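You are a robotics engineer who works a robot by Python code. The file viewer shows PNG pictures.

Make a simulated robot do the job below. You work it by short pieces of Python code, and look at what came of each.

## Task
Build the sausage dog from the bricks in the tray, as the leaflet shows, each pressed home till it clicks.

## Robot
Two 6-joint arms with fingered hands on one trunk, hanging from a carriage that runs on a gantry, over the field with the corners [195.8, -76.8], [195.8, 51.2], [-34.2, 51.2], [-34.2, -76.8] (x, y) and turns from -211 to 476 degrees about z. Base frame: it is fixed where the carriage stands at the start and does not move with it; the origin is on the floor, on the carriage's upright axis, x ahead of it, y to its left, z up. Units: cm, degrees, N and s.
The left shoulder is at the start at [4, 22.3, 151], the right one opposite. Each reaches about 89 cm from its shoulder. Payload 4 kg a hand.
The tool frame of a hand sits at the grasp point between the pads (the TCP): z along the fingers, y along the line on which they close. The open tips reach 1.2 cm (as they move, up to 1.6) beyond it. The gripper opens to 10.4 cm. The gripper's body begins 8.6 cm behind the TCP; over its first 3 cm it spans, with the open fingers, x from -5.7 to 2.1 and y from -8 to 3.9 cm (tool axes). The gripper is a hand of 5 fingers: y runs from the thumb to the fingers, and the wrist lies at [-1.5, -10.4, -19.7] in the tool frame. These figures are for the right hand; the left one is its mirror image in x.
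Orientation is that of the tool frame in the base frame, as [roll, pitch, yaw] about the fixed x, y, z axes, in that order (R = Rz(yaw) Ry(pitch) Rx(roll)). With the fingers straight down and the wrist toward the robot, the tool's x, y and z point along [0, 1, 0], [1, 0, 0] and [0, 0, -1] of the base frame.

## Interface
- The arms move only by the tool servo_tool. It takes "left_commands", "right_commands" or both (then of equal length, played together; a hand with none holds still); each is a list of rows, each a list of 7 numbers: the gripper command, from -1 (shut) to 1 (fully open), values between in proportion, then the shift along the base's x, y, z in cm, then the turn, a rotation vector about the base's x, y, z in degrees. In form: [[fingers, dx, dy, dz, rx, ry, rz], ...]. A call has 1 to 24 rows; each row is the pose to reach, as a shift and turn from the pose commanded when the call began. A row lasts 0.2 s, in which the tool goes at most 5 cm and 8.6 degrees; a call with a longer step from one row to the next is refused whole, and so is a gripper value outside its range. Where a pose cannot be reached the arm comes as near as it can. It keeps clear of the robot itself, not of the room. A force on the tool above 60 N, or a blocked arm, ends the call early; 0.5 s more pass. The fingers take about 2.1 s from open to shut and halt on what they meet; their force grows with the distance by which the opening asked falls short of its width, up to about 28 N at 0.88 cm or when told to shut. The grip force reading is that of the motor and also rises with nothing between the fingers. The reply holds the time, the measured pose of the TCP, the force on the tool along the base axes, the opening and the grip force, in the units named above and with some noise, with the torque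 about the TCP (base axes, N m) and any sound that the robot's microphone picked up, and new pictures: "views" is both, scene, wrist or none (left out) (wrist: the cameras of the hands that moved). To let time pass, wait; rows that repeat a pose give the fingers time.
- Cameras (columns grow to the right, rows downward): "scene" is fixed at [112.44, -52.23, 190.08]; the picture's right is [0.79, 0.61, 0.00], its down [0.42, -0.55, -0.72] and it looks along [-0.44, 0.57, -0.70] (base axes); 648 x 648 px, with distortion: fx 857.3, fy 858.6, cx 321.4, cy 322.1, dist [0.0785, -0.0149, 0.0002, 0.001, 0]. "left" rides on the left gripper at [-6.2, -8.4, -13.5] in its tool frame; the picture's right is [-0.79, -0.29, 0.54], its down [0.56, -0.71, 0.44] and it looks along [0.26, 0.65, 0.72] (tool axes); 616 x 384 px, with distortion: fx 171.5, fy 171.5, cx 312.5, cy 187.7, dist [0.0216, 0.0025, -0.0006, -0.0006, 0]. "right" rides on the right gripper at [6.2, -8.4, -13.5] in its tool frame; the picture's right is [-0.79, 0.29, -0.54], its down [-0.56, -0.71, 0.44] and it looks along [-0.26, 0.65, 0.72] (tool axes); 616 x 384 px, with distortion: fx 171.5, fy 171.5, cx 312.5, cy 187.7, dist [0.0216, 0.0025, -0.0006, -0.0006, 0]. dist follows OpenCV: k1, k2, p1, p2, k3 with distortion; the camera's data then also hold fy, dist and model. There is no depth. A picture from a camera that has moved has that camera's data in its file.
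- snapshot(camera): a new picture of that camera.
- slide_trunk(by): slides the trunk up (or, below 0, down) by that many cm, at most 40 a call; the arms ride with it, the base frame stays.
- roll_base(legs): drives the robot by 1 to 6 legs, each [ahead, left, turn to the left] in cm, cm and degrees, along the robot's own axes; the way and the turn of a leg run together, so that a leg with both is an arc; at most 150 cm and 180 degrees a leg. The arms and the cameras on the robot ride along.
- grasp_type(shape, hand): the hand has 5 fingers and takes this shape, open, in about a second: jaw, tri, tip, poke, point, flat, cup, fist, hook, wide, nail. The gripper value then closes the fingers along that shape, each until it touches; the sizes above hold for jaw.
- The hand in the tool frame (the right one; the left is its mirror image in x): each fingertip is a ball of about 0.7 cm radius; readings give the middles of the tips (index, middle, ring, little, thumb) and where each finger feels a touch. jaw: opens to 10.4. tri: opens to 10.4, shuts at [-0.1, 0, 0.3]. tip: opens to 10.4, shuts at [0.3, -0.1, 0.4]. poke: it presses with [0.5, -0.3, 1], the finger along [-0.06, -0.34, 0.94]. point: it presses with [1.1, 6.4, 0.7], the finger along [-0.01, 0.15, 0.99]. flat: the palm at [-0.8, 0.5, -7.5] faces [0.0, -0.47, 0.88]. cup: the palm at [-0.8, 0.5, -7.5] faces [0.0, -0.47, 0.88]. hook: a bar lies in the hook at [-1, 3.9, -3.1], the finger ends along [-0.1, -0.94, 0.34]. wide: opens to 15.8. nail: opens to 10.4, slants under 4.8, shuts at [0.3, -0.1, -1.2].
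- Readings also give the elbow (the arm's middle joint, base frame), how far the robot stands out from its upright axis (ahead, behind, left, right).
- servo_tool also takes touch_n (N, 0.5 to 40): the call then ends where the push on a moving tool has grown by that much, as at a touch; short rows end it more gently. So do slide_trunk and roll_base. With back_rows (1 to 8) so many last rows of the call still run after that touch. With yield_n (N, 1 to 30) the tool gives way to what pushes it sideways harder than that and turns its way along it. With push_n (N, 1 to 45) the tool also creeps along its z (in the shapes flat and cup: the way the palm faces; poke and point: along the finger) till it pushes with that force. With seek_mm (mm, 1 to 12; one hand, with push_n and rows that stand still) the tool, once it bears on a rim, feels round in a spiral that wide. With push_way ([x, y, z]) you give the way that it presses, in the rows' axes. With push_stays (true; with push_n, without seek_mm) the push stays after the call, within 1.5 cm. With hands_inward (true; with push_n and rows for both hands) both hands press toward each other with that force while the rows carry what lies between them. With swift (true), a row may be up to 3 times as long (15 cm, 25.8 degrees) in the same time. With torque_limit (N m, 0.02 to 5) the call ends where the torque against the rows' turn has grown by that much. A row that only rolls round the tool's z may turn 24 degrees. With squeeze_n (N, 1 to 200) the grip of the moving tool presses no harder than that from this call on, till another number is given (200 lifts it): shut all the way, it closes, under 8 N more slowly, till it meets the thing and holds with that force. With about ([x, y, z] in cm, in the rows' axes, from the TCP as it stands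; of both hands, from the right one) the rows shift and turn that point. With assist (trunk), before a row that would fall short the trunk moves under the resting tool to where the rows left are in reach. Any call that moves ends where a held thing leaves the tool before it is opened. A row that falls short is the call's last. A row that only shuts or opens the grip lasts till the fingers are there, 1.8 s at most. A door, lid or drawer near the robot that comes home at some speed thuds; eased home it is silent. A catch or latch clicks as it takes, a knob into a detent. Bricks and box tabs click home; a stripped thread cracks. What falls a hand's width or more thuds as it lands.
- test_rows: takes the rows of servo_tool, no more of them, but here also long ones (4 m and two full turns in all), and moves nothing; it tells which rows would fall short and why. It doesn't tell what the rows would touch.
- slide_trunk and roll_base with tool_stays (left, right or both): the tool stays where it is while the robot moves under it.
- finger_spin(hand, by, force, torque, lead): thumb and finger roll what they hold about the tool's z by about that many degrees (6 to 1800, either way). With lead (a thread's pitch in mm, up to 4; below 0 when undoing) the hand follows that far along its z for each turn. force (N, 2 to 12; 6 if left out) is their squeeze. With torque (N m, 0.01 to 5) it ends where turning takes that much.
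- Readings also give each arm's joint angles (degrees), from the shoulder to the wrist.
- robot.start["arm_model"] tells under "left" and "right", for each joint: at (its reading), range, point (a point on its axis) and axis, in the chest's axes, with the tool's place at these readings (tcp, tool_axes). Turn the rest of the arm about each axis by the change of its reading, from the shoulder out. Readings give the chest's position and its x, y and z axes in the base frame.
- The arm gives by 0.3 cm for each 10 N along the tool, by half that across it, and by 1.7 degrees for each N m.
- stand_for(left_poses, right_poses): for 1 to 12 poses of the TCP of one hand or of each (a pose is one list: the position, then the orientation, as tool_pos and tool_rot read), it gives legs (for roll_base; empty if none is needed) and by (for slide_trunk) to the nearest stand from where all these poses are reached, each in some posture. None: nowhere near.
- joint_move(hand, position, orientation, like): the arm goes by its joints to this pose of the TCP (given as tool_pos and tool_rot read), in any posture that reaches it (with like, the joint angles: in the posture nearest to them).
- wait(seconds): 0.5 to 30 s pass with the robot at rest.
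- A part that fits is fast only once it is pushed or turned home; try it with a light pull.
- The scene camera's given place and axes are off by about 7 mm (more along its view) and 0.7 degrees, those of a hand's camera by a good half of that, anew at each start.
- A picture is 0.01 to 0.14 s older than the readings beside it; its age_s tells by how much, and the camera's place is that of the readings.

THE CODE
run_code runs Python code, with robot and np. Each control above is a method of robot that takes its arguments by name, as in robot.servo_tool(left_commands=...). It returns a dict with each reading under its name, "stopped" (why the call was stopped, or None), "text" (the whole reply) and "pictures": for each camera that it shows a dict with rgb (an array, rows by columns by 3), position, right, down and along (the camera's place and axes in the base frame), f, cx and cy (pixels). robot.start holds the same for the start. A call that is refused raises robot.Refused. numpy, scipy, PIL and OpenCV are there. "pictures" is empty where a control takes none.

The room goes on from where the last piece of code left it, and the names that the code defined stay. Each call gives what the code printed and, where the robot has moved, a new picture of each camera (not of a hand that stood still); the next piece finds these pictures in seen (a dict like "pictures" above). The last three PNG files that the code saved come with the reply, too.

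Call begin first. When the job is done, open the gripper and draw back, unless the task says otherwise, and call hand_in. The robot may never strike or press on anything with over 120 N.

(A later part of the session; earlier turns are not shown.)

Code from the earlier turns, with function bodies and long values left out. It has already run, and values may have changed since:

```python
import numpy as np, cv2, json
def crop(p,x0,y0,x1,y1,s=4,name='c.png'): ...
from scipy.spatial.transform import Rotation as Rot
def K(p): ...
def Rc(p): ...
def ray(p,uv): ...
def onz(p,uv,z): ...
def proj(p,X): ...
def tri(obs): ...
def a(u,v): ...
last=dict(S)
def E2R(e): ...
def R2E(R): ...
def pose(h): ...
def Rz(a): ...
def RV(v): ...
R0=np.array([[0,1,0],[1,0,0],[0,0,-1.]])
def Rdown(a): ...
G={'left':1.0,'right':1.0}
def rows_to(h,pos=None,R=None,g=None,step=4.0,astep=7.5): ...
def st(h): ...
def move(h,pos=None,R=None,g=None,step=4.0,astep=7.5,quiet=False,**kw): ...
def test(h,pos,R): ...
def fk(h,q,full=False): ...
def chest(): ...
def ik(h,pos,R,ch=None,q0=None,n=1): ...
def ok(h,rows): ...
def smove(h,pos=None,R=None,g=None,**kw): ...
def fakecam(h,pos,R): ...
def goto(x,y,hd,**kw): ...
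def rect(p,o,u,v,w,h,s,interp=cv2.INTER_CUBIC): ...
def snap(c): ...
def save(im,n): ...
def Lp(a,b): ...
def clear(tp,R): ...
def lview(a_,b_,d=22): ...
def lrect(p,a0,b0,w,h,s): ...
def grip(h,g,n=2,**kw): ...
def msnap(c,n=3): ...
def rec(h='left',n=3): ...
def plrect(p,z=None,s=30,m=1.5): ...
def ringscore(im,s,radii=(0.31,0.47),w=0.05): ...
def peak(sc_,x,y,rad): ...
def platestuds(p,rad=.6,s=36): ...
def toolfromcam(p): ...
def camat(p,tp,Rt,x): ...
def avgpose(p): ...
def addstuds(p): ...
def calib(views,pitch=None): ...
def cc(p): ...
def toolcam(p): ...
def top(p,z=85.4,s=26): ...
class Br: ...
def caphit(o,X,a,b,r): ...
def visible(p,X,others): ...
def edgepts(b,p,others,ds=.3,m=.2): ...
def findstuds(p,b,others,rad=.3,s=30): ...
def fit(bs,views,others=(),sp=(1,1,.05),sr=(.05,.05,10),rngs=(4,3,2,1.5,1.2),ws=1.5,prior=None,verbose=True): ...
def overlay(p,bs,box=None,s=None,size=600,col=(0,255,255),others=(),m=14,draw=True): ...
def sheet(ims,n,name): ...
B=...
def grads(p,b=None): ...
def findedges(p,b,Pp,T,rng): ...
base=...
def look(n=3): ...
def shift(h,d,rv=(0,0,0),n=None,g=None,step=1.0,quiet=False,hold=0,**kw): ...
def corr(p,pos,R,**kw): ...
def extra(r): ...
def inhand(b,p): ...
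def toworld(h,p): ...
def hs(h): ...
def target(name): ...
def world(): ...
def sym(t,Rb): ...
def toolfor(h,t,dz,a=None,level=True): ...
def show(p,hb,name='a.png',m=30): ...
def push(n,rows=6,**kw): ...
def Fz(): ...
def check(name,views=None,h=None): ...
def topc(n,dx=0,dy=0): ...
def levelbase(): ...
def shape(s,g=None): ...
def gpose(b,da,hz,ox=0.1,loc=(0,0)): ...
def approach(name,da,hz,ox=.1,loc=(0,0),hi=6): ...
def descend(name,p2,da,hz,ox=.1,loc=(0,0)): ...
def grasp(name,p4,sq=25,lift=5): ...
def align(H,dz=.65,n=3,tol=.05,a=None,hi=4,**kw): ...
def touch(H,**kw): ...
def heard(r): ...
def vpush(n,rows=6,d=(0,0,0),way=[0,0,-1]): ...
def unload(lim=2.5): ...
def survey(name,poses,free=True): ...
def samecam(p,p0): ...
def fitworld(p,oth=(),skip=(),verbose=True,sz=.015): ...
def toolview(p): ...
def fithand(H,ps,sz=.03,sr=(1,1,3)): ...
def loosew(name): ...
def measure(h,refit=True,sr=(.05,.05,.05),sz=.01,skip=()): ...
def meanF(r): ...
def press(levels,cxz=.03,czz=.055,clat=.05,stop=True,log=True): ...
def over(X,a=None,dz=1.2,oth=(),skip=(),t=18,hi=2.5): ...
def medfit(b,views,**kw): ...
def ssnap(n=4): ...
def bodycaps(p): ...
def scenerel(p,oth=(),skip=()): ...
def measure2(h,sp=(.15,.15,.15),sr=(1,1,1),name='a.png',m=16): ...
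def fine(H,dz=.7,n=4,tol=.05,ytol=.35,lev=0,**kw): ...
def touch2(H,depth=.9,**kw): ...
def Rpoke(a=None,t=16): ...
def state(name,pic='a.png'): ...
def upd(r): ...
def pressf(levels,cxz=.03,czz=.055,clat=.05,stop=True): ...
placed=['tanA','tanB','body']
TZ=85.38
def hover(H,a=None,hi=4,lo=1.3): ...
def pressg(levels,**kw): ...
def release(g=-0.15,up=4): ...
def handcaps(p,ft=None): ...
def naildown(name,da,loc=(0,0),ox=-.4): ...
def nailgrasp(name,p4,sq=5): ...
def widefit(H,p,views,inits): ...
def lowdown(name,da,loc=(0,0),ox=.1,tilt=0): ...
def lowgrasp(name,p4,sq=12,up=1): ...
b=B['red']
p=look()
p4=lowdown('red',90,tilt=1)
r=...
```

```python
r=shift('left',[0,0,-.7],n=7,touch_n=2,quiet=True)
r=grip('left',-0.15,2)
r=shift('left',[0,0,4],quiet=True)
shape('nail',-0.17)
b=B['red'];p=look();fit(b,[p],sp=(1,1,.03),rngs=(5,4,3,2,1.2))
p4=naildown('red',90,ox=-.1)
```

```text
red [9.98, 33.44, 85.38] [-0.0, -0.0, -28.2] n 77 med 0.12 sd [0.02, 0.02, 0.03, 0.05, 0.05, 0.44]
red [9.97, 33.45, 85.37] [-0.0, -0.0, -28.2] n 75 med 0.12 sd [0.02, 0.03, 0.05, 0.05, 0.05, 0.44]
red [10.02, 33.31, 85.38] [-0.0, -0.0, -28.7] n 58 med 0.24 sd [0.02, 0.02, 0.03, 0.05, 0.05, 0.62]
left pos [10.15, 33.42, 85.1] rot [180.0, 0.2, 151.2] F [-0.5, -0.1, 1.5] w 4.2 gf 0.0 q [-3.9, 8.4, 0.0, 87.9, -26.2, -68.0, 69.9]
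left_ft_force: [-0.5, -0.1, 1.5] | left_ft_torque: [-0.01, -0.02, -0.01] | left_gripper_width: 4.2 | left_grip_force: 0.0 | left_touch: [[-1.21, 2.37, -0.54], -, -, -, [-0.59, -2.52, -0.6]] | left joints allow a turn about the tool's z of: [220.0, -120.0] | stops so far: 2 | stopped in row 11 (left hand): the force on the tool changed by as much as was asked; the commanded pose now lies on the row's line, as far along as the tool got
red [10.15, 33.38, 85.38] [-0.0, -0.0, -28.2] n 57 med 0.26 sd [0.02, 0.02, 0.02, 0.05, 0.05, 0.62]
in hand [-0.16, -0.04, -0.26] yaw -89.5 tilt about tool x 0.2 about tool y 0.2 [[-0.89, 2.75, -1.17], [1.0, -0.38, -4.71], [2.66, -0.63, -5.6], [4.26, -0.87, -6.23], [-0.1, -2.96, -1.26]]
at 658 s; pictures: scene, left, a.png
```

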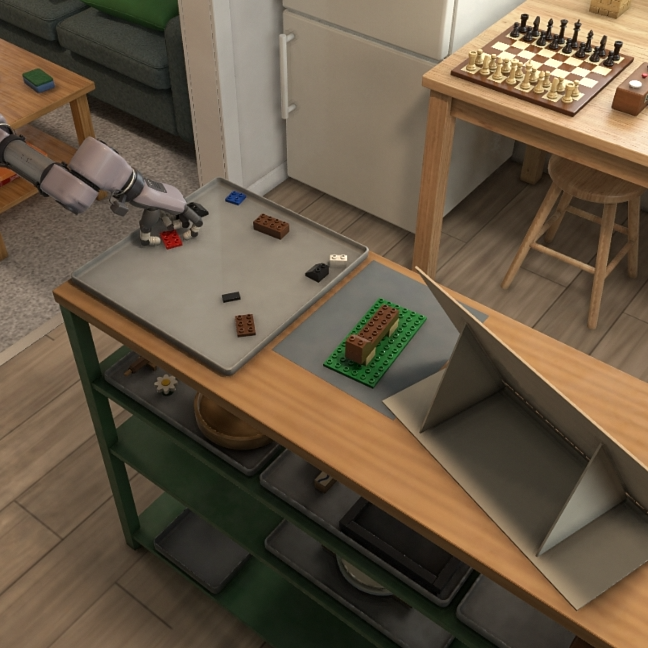

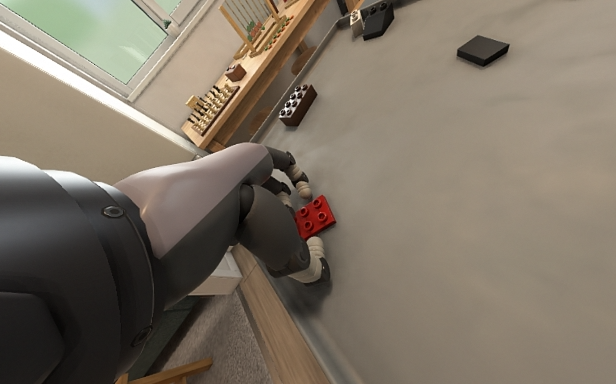

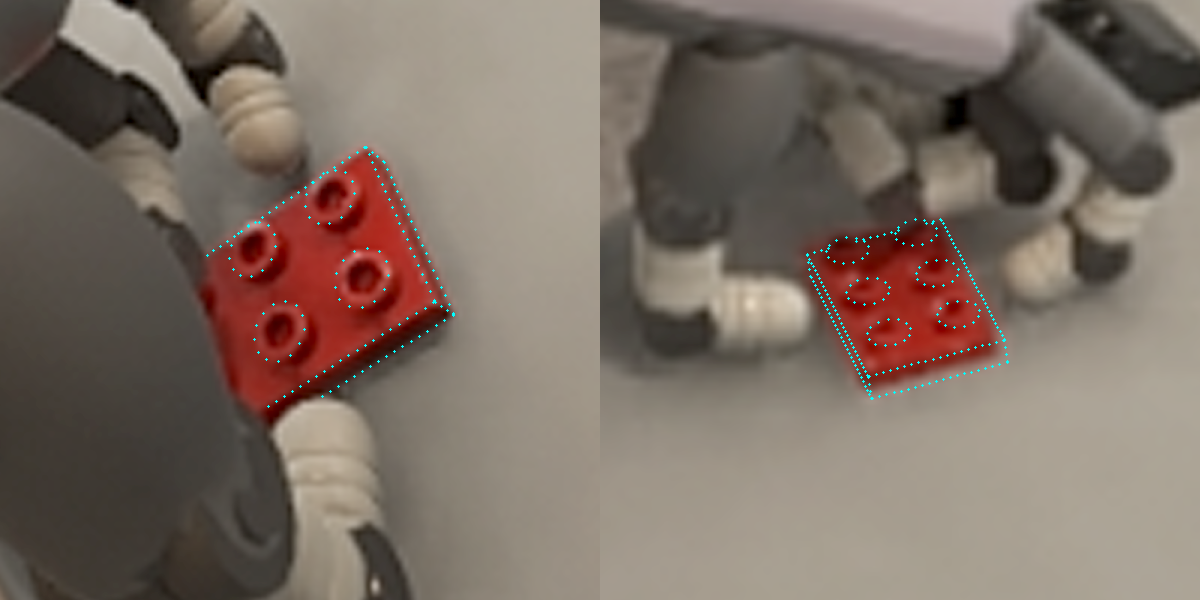

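```python
def nailgrasp(name,p4,sq=5,up=2):
    b=B[name].copy()
    r=upd(robot.servo_tool(left_commands=[[float(G['left']),0,0,0,0,0,0]]*3,push_n=3))
    G['left']=-1;r=upd(robot.servo_tool(left_commands=[[-1,0,0,0,0,0,0]]*4,push_n=3,squeeze_n=sq));extra(r);print(last['left_tool_pos'],last['left_fingertips'])
    p6=look();b6=b.copy();fit(b6,[p6],sp=(.4,.4,.05),sr=(2,2,8),rngs=(4,3,2,1.2));print(hs(inhand(b6,p6)))
    r=shift('left',[0,0,up],step=.8,quiet=True);extra(r)
    p7=look();h=widefit(inhand(b6,p6),p7,[p7],[((-.2,-.2,z),dy,0) for z in(-.35,) for dy in(-8,-3)])
    r=upd(robot.wait(seconds=5));extra(r);p8=look();h8=fithand(h,[p8],sz=.05,sr=(4,4,5))
    sheet([overlay(p6,b6,size=420),overlay(toolview(p7),h,size=420),overlay(toolview(p8),h,size=420)],3,'b.png');return h8
H=nailgrasp('red',p4,sq=6)
```

```text
left_ft_force: [0.0, -1.0, 2.9] | left_mean force: [0.02, 0.34, 2.09] | left_ft_torque: [0.0, -0.04, 0.04] | left_gripper_width: 2.93 | left_grip_force: 6.2 | left_touch: [[-0.73, 1.55, -1.0], -, -, -, [-0.08, -1.72, -1.01]] | left joints allow a turn about the tool's z of: [220.0, -120.0] | stops so far: 2
[9.96, 33.53, 84.96] [[-0.84, 1.92, -1.27], [0.98, -0.36, -5.08], [2.63, -0.72, -5.89], [4.18, -0.87, -6.53], [0.02, -2.25, -1.46]]
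red [10.03, 33.47, 85.4] [-0.2, 2.4, -32.7] n 50 med 0.23 sd [0.02, 0.05, 0.05, 1.19, 1.28, 0.71]
in hand [-0.2, -0.04, -0.47] yaw -94.0 tilt about tool x 0.3 about tool y 2.7
left_ft_force: [0.7, -0.1, 0.1] | left_ft_torque: [0.0, -0.03, 0.0] | left_gripper_width: 2.57 | left_grip_force: 6.1 | left_touch: [[-0.35, 1.38, -0.62], -, -, -, [0.21, -1.8, -0.55]] | left joints allow a turn about the tool's z of: [200.0, -100.0] | stops so far: 2
0.49 in hand [-0.05, -0.03, -0.15] yaw -102.4 tilt about tool x 12.3 about tool y 7.3
0.72 in hand [-0.2, -0.15, -0.27] yaw -95.0 tilt about tool x 10.4 about tool y 16.1
left_ft_force: [0.4, -0.3, 0.2] | left_mean force: [-0.04, 0.06, -0.07] | left_ft_torque: [0.0, -0.02, 0.02] | left_gripper_width: 2.57 | left_grip_force: 5.9 | left_touch: [[-0.24, 1.39, -0.61], -, -, -, [0.17, -1.69, -0.68]] | stops so far: 2
in hand [-0.24, -0.12, -0.27] yaw -94.9 tilt about tool x 13.7 about tool y 16.9 [0.02 0.04 0.05 1.   1.29 0.63]
at 667 s; pictures: scene, left, b.png
```

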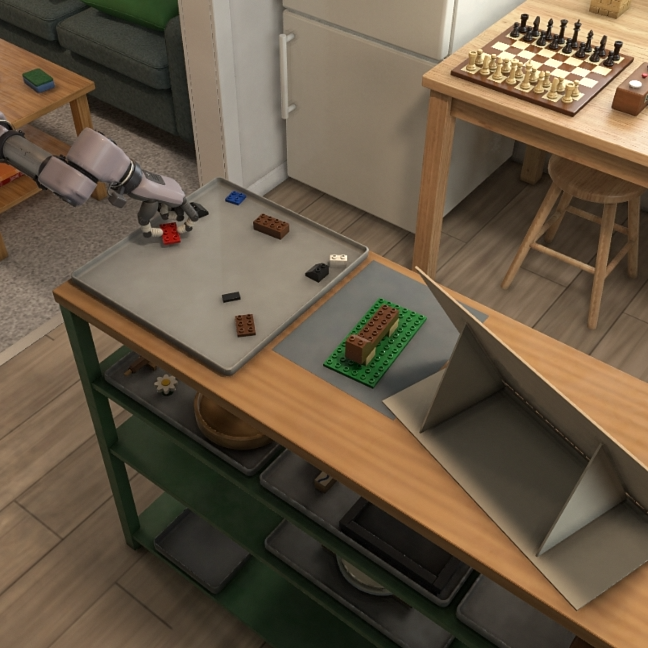

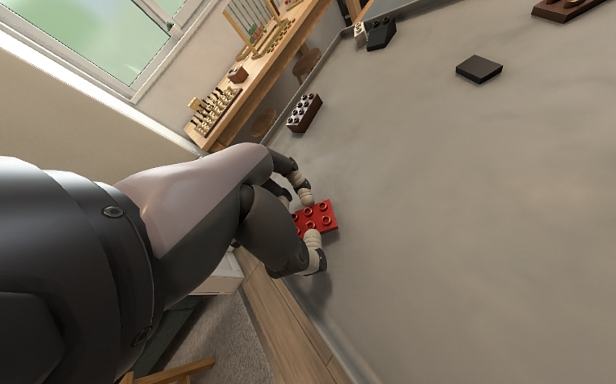

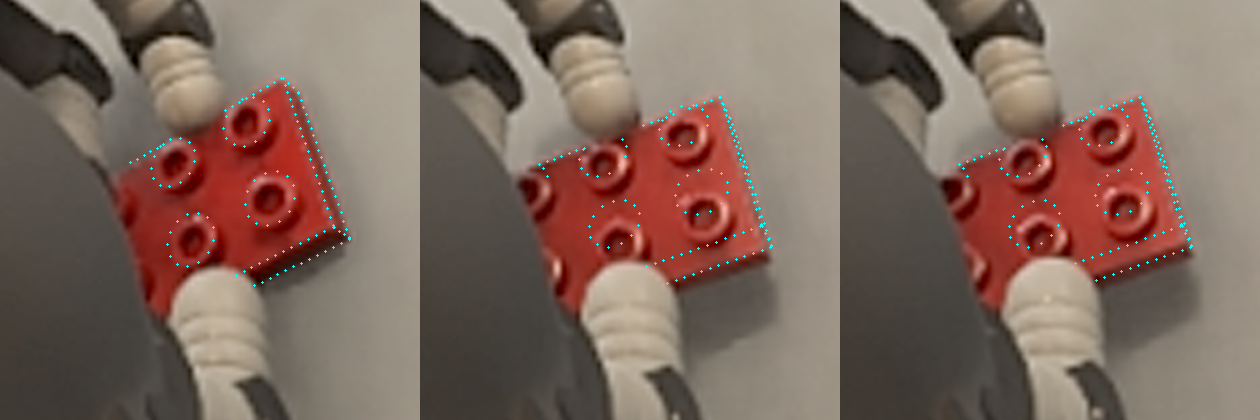

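```python
r=smove('left',[14,24,93.5],Rdown(12.5),quiet=True,step=4,astep=6)
r=goto(-3,2,0)
STAGE={}
_target=target
def target(name):
    t=_target(name)
    if name in STAGE: t.pos=t.pos+base.R@np.array(STAGE[name])
    return t
STAGE['red']=[-4.8,0,0]
pos=target('red').pos+[0,0,2.5];r=smove('left',pos,Rdown(12.5));extra(r)
p=look();fitworld(p,[toworld(H,p)]);s=scenerel(p,[toworld(H,p)])
def widefit(H,p,views,inits,sp=(.4,.4,.25)):
    res=[]
    for dpos,dy,tx,ty in inits:
        h=H.copy();h.pos=np.array(dpos,float);base_yaw=round(Rot.from_matrix(R0@H.R).as_euler('zyx',degrees=True)[0]/90)*90
        h.R=R0.T@Rot.from_euler('zyx',[base_yaw+dy,tx,ty],degrees=True).as_matrix();b_=toworld(h,p)
        fit(b_,views,sp=sp,sr=(6,6,8),rngs=(4,3,2,1.2),verbose=False)
        sc_=0;n=0
        for q in views:
            Pp,T,ID=edgepts(b_,q,[])
            if not len(Pp): continue
            qq,nn,w=findedges(q,b_,Pp,T,1.2);e=((proj(q,b_.W(Pp))-qq)*nn).sum(1);sc_+=(w*np.exp(-e**2/.3)).sum();n+=len(e)
        res.append((sc_/n,inhand(b_,p)));print(round(sc_/n,2),hs(res[-1][1]))
    return max(res,key=lambda t:t[0])[1]
H=widefit(H,p,[p,s],[((-.2,-.2,-.3),-7,tx,ty) for tx in(0,8) for ty in(5,15)])
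hb=toworld(H,p);sheet([overlay(p,hb),overlay(s,hb)],2,'a.png')
```

```text
[-3.35, 1.91, -0.3] [59.7, 9.4, 38.7, 33.3]
left pos [57.06, 34.76, 91.85] rot [-179.7, 0.0, 102.5] F [-0.6, 0.0, -0.2] w 2.43 gf 5.5 q [20.1, 5.1, 0.0, 76.2, -3.0, -60.4, 13.4]
left_ft_force: [-0.6, 0.0, -0.2] | left_ft_torque: [0.0, -0.05, -0.02] | left_gripper_width: 2.43 | left_grip_force: 5.5 | left_touch: [[-0.33, 1.39, -0.48], -, -, -, [0.11, -1.65, -0.45]] | left joints allow a turn about the tool's z of: [90.0, -100.0] | stops so far: 2
base [56.95, 35.52, 84.85] [0.0, 0.0, 95.8] n 360 med 0.38 sd [0.01, 0.01, 0.01, 0.05, 0.05, 0.09]
0.64 in hand [-0.04, -0.03, 0.16] yaw -97.0 tilt about tool x -5.1 about tool y 12.2
0.64 in hand [-0.03, -0.03, 0.15] yaw -96.9 tilt about tool x -4.8 about tool y 12.9
0.56 in hand [-0.06, -0.02, 0.02] yaw -96.4 tilt about tool x 7.9 about tool y 14.9
0.6 in hand [-0.05, -0.06, -0.06] yaw -95.6 tilt about tool x 8.3 about tool y 17.3
at 674 s; pictures: scene, right, left, a.png
```

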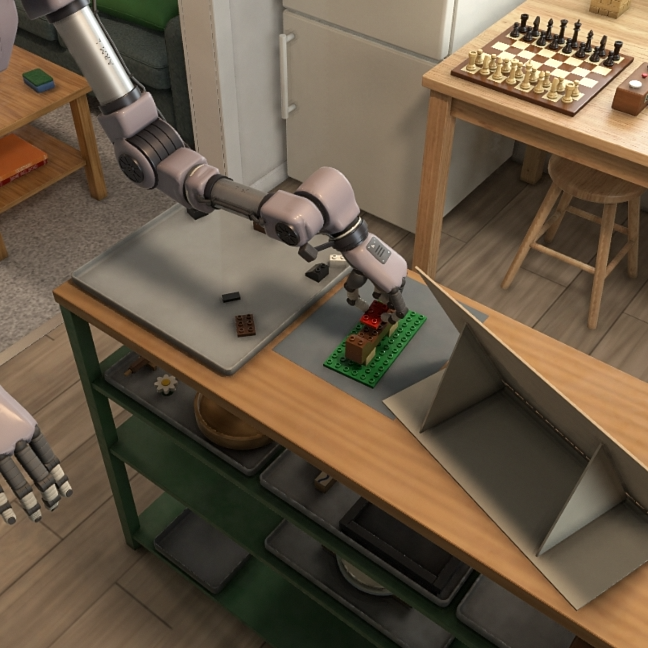

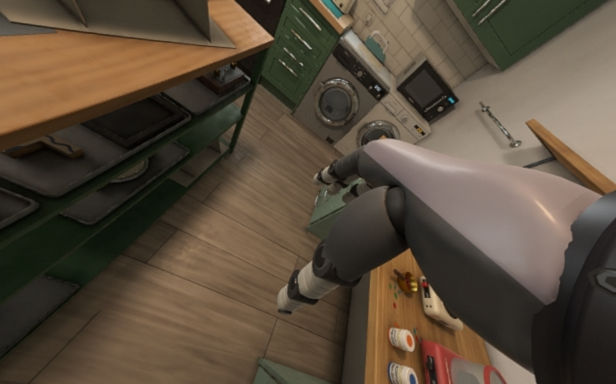

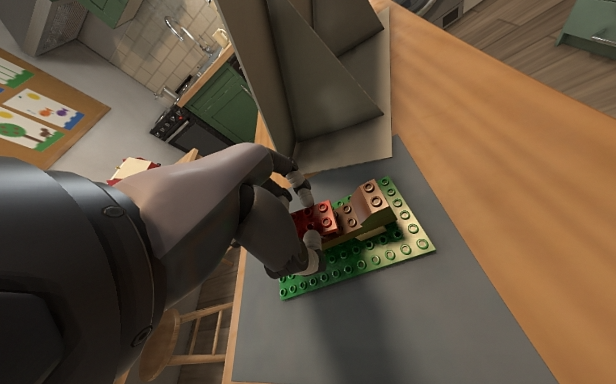

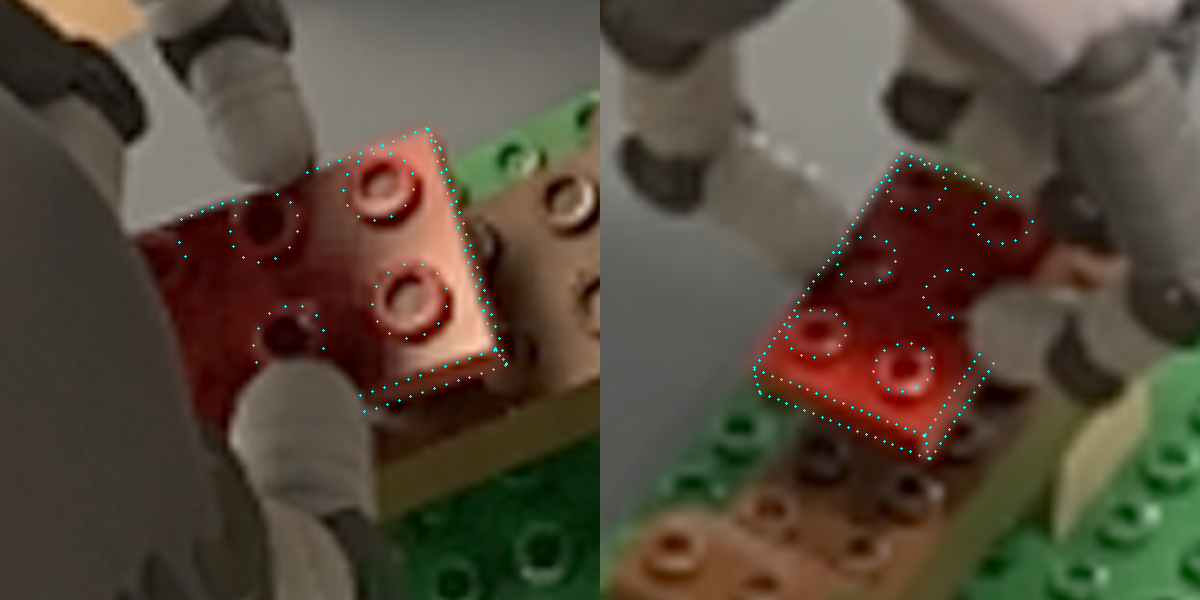

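```python
t=target('red');e=hb.pos-t.pos;print(e)
r=shift('left',[-e[0],-e[1],-(e[2]-1.1)],step=.8,quiet=True,touch_n=2)
r=shift('left',[0,0,-1.1],n=8,touch_n=2);extra(r)
p,hb,h2=measure2(H,sp=(.3,.3,.3),sr=(10,10,5),name='b.png')
r=grip('left',-0.17,2)
r=shift('left',[0,0,3],quiet=True)
p,hb=state('red')
```

```text
[-0.07693804  0.11708509  2.3566316 ]
left pos [57.14, 34.77, 89.73] rot [-180.0, 0.1, 102.4] F [-0.5, 0.0, 0.9] w 2.45 gf 6.2 q [20.1, 4.7, 0.0, 72.2, -3.8, -56.4, 13.9]
left_ft_force: [-0.5, 0.0, 0.9] | left_ft_torque: [-0.01, 0.01, 0.02] | left_gripper_width: 2.45 | left_grip_force: 6.2 | left_touch: [[-0.38, 1.41, -0.63], -, -, -, [0.17, -1.74, -0.57]] | left joints allow a turn about the tool's z of: [80.0, -90.0] | stops so far: 2 | stopped in row 8 (left hand): the force on the tool changed by as much as was asked; the commanded pose now lies on the row's line, as far along as the tool got
in hand [-0.15, -0.12, 0.03] yaw -97.1 tilt about tool x 0.5 about tool y 3.2 | off [ 0.01 -0.01  0.4 ] rot [ 0.9 -3.   0.1] sd [0.02 0.02 0.03 0.9  1.09 0.54] F [-0.8, 0.0, 0.2] plate [56.93 35.41 84.85] 95.3
red off [ 0.01 -0.01  0.42] rot [ 0.3 -2.7 -0.3] sd [0.01 0.02 0.02 0.67 0.94 0.41] plate [56.92 35.39 84.85] 95.3
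at 680 s; pictures: scene, left, b.png, a.png
```

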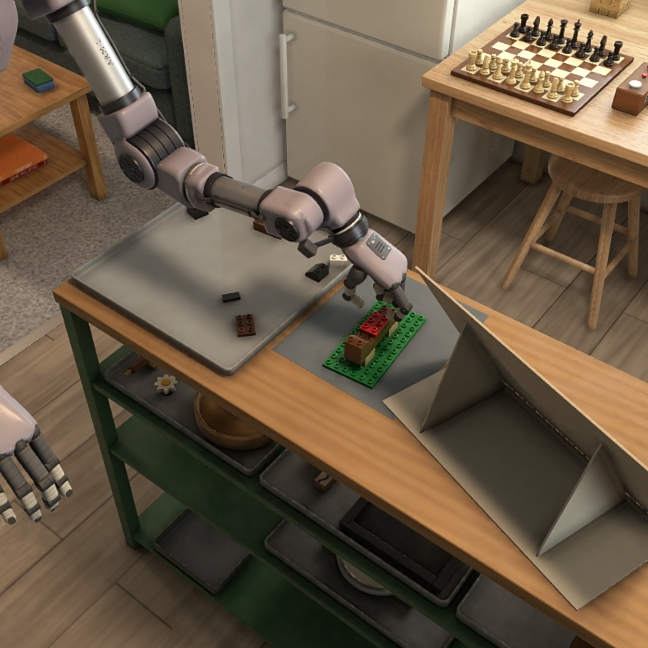

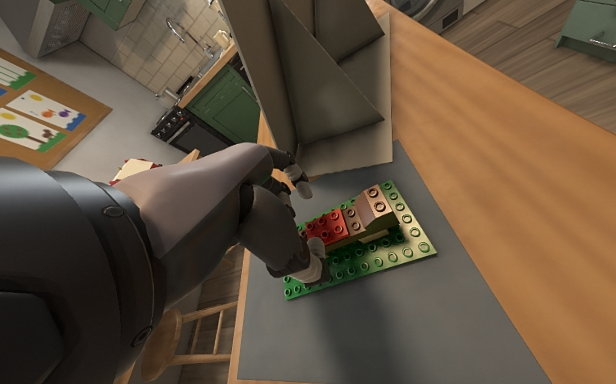

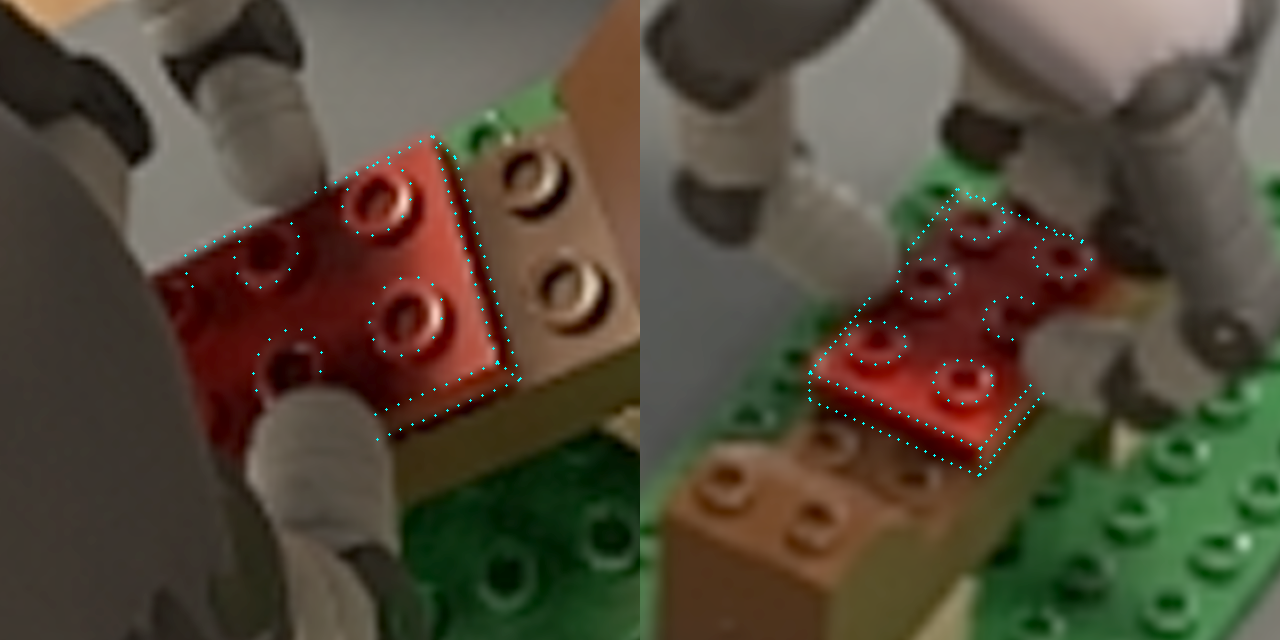

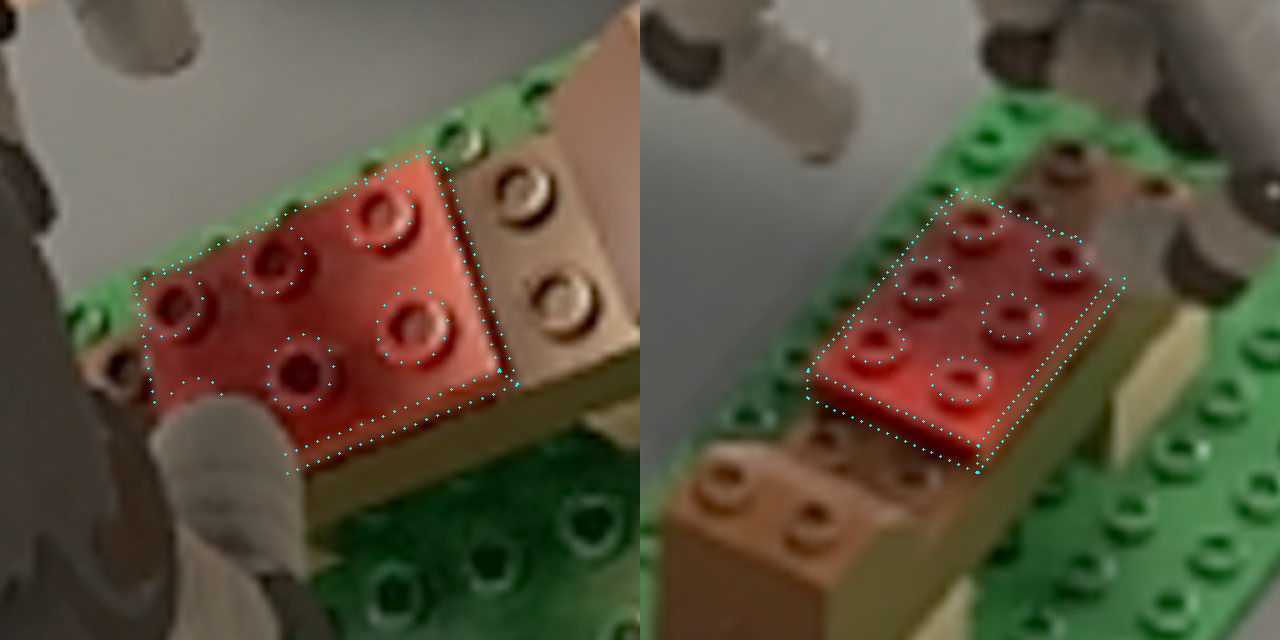

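```python
def regrasp(name,hb,hz=.7,lx=0,sq=22,g=-0.15):
    rel=(base.R.T@(hb.pos-base.pos),base.R.T@hb.R)
    def cur():
        l=hb.copy();l.pos=base.pos+base.R@rel[0];l.R=base.R@rel[1];return l
    def gp(dz):
        l=cur();R=Rdown(base.yaw()-90);return l.pos+R[:,0]*(lx-.1)+[0,0,hz+dz],R
    r=smove('left',*gp(5),quiet=True);shape('tri',g)
    for dz in(2.2,0.0):
        p=look();fitworld(p,[cur()],verbose=False)
        r=corr(p,*gp(dz),quiet=True,touch_n=3,step=.5)
    p=look();fitworld(p,[cur()],verbose=False);h=inhand(cur(),p);print(hs(h))
    if abs(h.pos[2]-hz)>.1: 
        r=shift('left',[0,0,hz-h.pos[2]],quiet=True);p=look();fitworld(p,[cur()],verbose=False);h=inhand(cur(),p);print(hs(h))
    r=grip('left',-1,2,squeeze_n=sq);extra(r)
    r=shift('left',[0,0,1.2],step=.4,quiet=True);extra(r)
    return measure2(h,sp=(.2,.2,.15),sr=(3,3,2))
p,hb,H=regrasp('red',hb,lx=-.6)
```

```text
in hand [0.69, 0.06, 0.72] yaw 89.4 tilt about tool x 0.5 about tool y 2.6
left_ft_force: [-0.1, 0.5, 0.1] | left_mean force: [-0.01, -0.1, -0.1] | left_ft_torque: [0.01, -0.02, -0.01] | left_gripper_width: 2.73 | left_grip_force: 21.4 | left_touch: [[-0.76, 1.43, 0.28], [1.05, 1.49, 0.41], -, -, [0.1, -1.6, 0.18]] | left joints allow a turn about the tool's z of: [80.0, -100.0] | stops so far: 2
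left_ft_force: [-1.0, 0.6, -0.5] | left_ft_torque: [-0.01, 0.0, -0.03] | left_gripper_width: 2.43 | left_grip_force: 21.7 | left_touch: [[-0.73, 1.56, 0.21], [1.01, 1.49, 0.44], -, -, [0.0, -1.69, 0.34]] | left joints allow a turn about the tool's z of: [80.0, -100.0] | stops so far: 2
in hand [0.71, 0.0, 0.84] yaw 90.7 tilt about tool x 1.3 about tool y 0.7 | off [ 0.01 -0.07  1.53] rot [ 1.1 -0.9  0.4] sd [0.03 0.03 0.04 1.12 1.37 0.69] F [-0.7, 0.2, -0.1] plate [56.79 35.4  84.86] 95.8
at 692 s; pictures: scene, left, a.png
```

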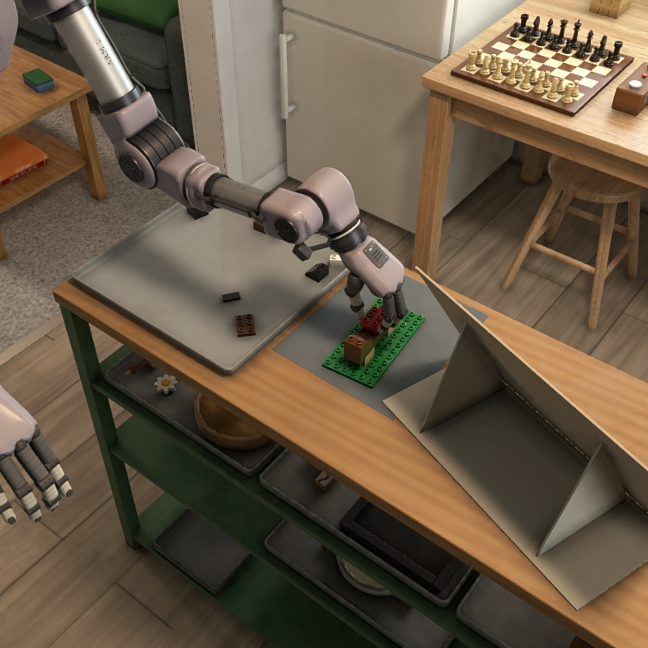

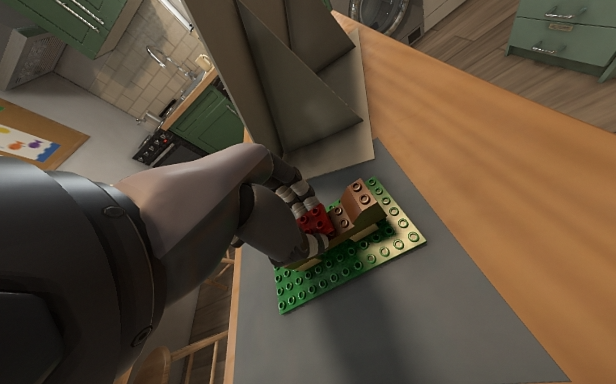

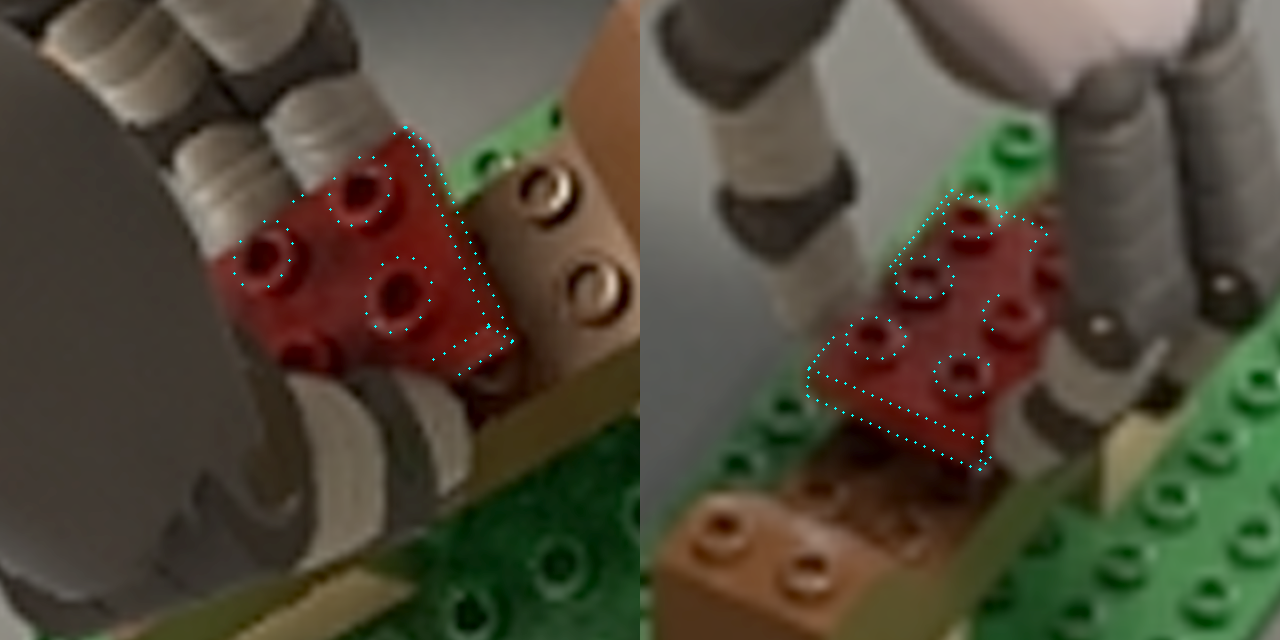

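```python
del STAGE['red']
pos,R=toolfor(H,target('red'),1.2);r=corr(p,pos,R,quiet=True)
p,hb,h2=fine(H,ytol=.8,sr=(1,1,.5),n=3)
p,hb,h2=touch2(H,sr=(1.5,1.5,.5));print(last['left_touch'])
```

```text
in hand [0.67, -0.0, 0.87] yaw 90.9 tilt about tool x 0.9 about tool y 0.3 | off [0.01 0.11 1.15] rot [ 1.  -0.4  0.4] sd [0.02 0.03 0.04 0.68 0.83 0.42] F [0.1, 0.7, 0.0] plate [56.79 35.45 84.86] 95.7
in hand [0.63, -0.07, 0.86] yaw 91.1 tilt about tool x 0.9 about tool y 0.8 | off [-0.02 -0.06  0.68] rot [ 1.  -0.8  0.6] sd [0.02 0.03 0.04 0.71 0.82 0.43] F [-1.2, 0.4, -0.2] plate [56.81 35.4  84.86] 95.7
in hand [0.66, -0.05, 0.87] yaw 91.1 tilt about tool x 1.2 about tool y 0.9 | off [ 0.09 -0.03  0.67] rot [ 1.2 -0.9 -0.1] sd [0.02 0.02 0.04 0.7  0.82 0.42] F [-0.9, 0.8, -0.2] plate [56.66 35.39 84.87] 95.8
in hand [0.66, -0.05, 0.88] yaw 91.1 tilt about tool x 1.0 about tool y 0.8 | off [-0.04  0.01  0.65] rot [ 1.1 -0.8 -0. ] sd [0.02 0.02 0.04 0.71 0.82 0.41] F [0.6, -0.6, 0.2] plate [56.76 35.32 84.86] 95.8
[] [[-0.72, 1.37, 0.31], [1.01, 1.46, 0.3], None, None, [0.11, -1.72, 0.26]]
in hand [0.73, -0.1, 0.85] yaw 90.8 tilt about tool x 0.9 about tool y 1.0 | off [-0.   -0.02  0.26] rot [ 1.  -1.   0.4] sd [0.02 0.02 0.04 0.77 1.02 0.39] F [-0.6, 0.1, 0.4] plate [56.58 35.4  84.85] 95.1
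[[-0.63, 1.44, 0.33], [1.03, 1.33, 0.26], None, None, [0.05, -1.76, 0.34]]
at 700 s; pictures: scene, left, a.png
```

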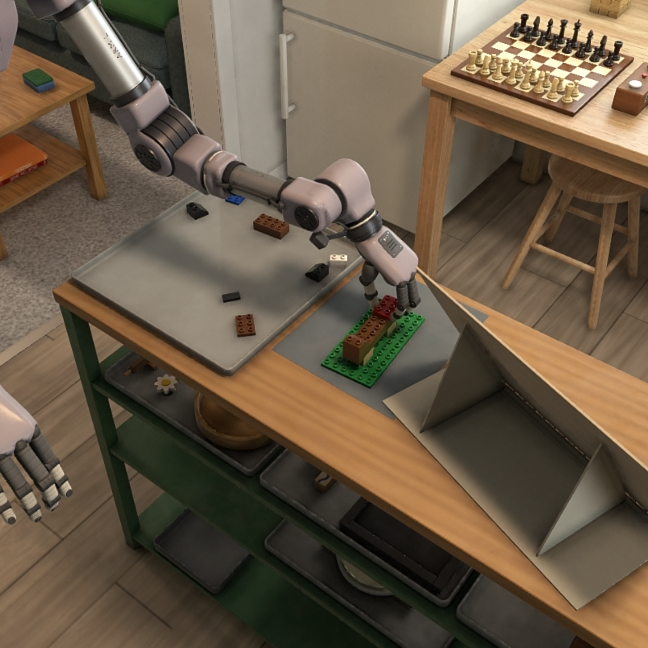

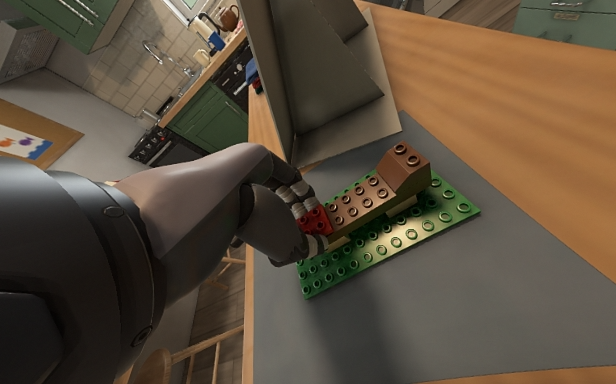

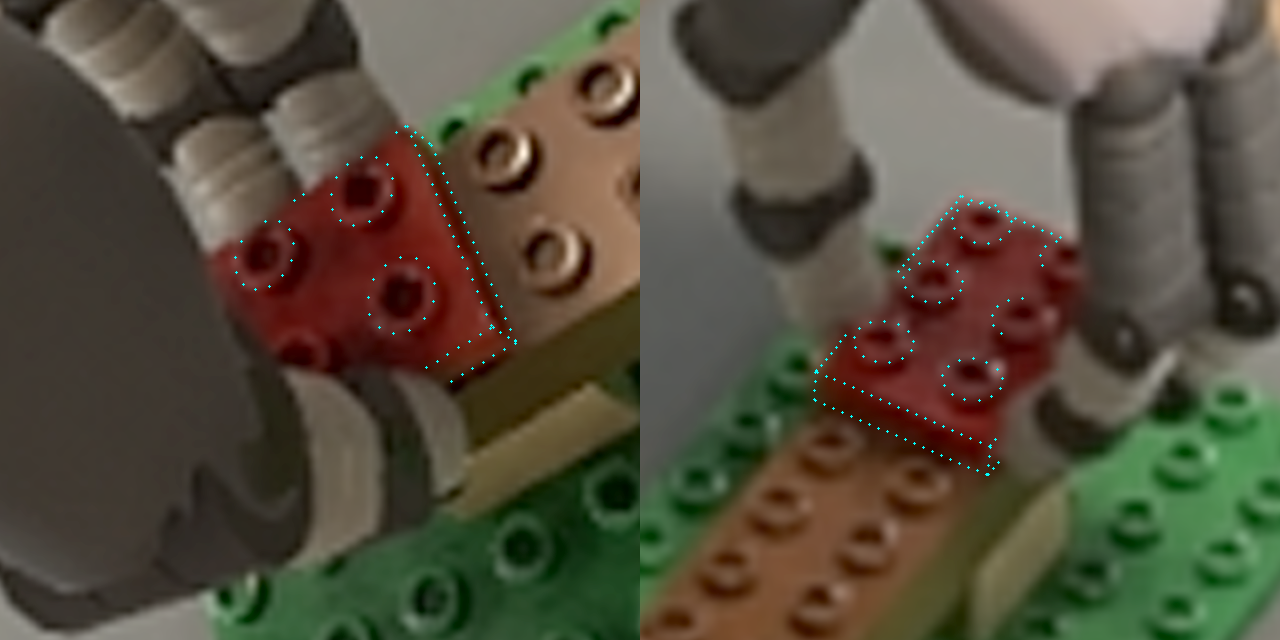

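```python
c=pressg([5,10,14,18,21],cxz=.025);print(c,last['left_touch'])
p,hb,h2=measure2(H,sr=(2,2,.5),sp=(.2,.2,.3))
```

```text
5 pos [56.36, 38.53, 90.43] F [-0.2  0.5  2.9] T [0.0, 0.02, -0.03] w 2.44 []
10 pos [56.42, 38.58, 90.34] F [ 0.8 -1.6  7.5] T [0.0, 0.03, 0.02] w 2.44 []
14 pos [56.48, 38.51, 90.12] F [ 2.2 -0.4  9.8] T [-0.01, -0.02, 0.01] w 2.44 []
>>> 706.5 heard: click
18 pos [56.3, 38.68, 89.98] F [ 1.2 -0.8 13.3] T [0.04, 0.03, -0.02] w 2.48 ['heard: click']
True [[-0.73, 1.58, 0.29], [1.06, 1.36, 0.27], None, None, [0.01, -1.75, 0.36]]
in hand [0.64, -0.07, 0.6] yaw 90.9 tilt about tool x 1.0 about tool y -0.3 | off [-0.03 -0.04 -0.05] rot [ 0.5  0.2 -0.3] sd [0.02 0.03 0.04 0.86 1.18 0.41] F [0.8, 0.0, 13.5] plate [56.6  35.32 84.85] 95.8
at 707 s; pictures: scene, left, a.png
```

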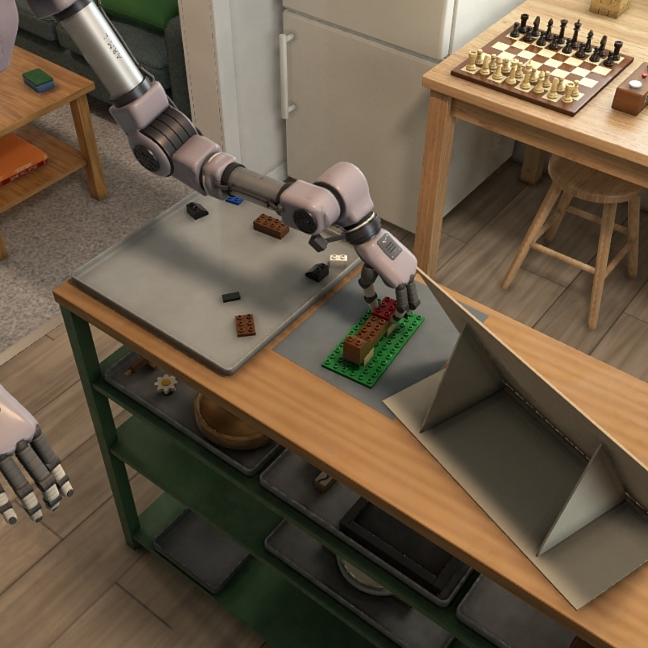

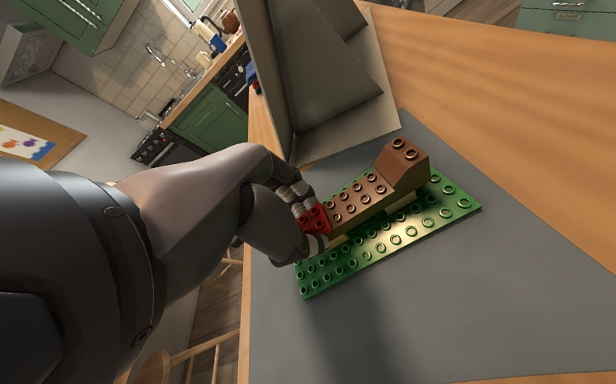

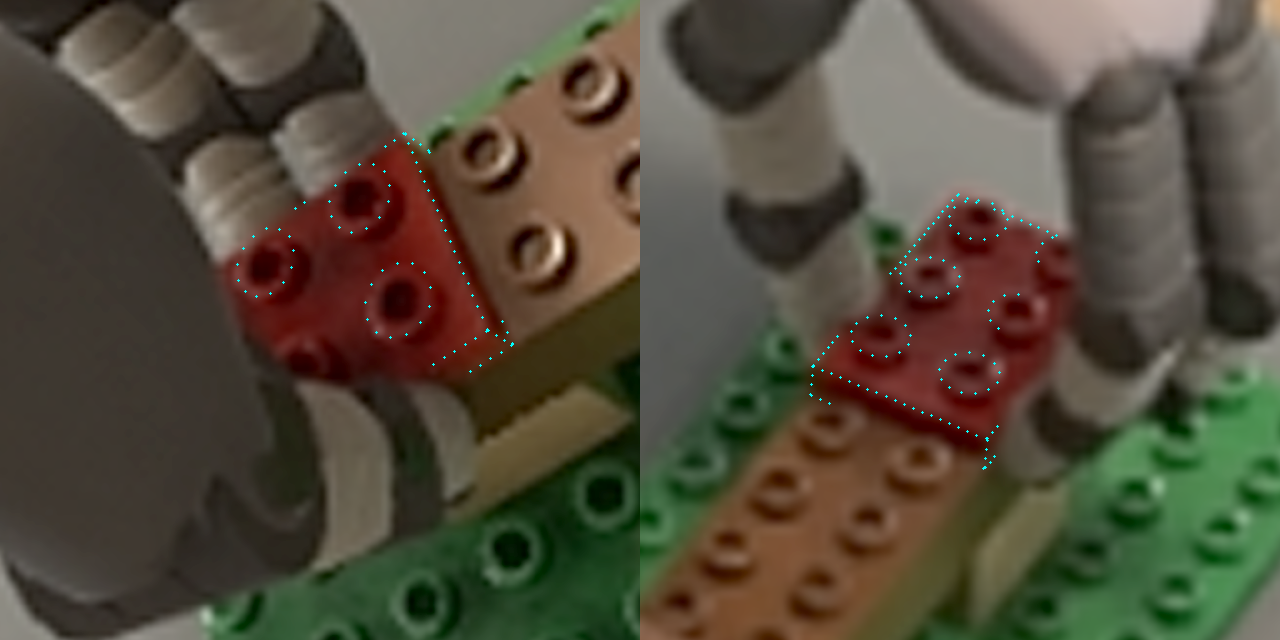

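```python
release(up=4);placed.append('red')
state('red',pic=None)
r=smove('left',[42,42,98],Rdown(10),quiet=True)
r=goto(-32,16,0)
shape('nail',-0.19)
b=B['blue'];b.pos[2]=TZ
r=smove('left',[11,52,93],Rdown(11));v1=look();fit(b,[v1],sp=(1,1,.03))
r=smove('left',[13,49,94],Rdown(-50));v2=look()
r=smove('left',[12,50,93],Rdown(45));v3=look()
s=ssnap()
def loc(p,z): return rect(p,[18,57,z],[0,-1,0],[-1,0,0],16,16,26)
sheet([loc(q,z) for z in(85.4,86.8) for q in(v1,v2,s)],3,'a.png')
crop(s,150,90,290,230,7,'b.png')
```

```text
red off [-0.03 -0.02 -0.04] rot [ 0.3  0.8 -0.4] sd [0.02 0.02 0.03 0.8  1.1  0.53] plate [56.62 35.28 84.85] 95.6
[-32.17, 16.47, 0.1] [59.7, 9.4, 46.6, 33.4]
left pos [10.91, 51.9, 93.09] rot [179.9, 0.0, 100.7] F [0.9, 0.0, 0.3] w 4.04 gf 0.0 q [-9.6, 15.3, 0.0, 112.2, 4.7, -66.3, 17.4]
blue [10.96, 50.96, 85.38] [0.0, 0.0, 11.1] n 73 med 0.14 sd [0.02, 0.02, 0.03, 0.05, 0.05, 0.67]
left pos [13.12, 49.07, 93.97] rot [-179.6, 0.0, 40.0] F [0.3, -0.6, 0.3] w 4.04 gf 0.1 q [1.9, 27.6, 0.0, 104.3, 53.4, -77.3, -43.0]
left pos [11.97, 49.97, 92.9] rot [179.8, -0.1, 135.2] F [0.4, -0.4, 0.2] w 4.04 gf 0.0 q [-2.8, -1.2, 0.0, 103.9, -27.6, -74.3, 45.8]
at 730 s; pictures: scene, right, left, a.png, b.png
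```

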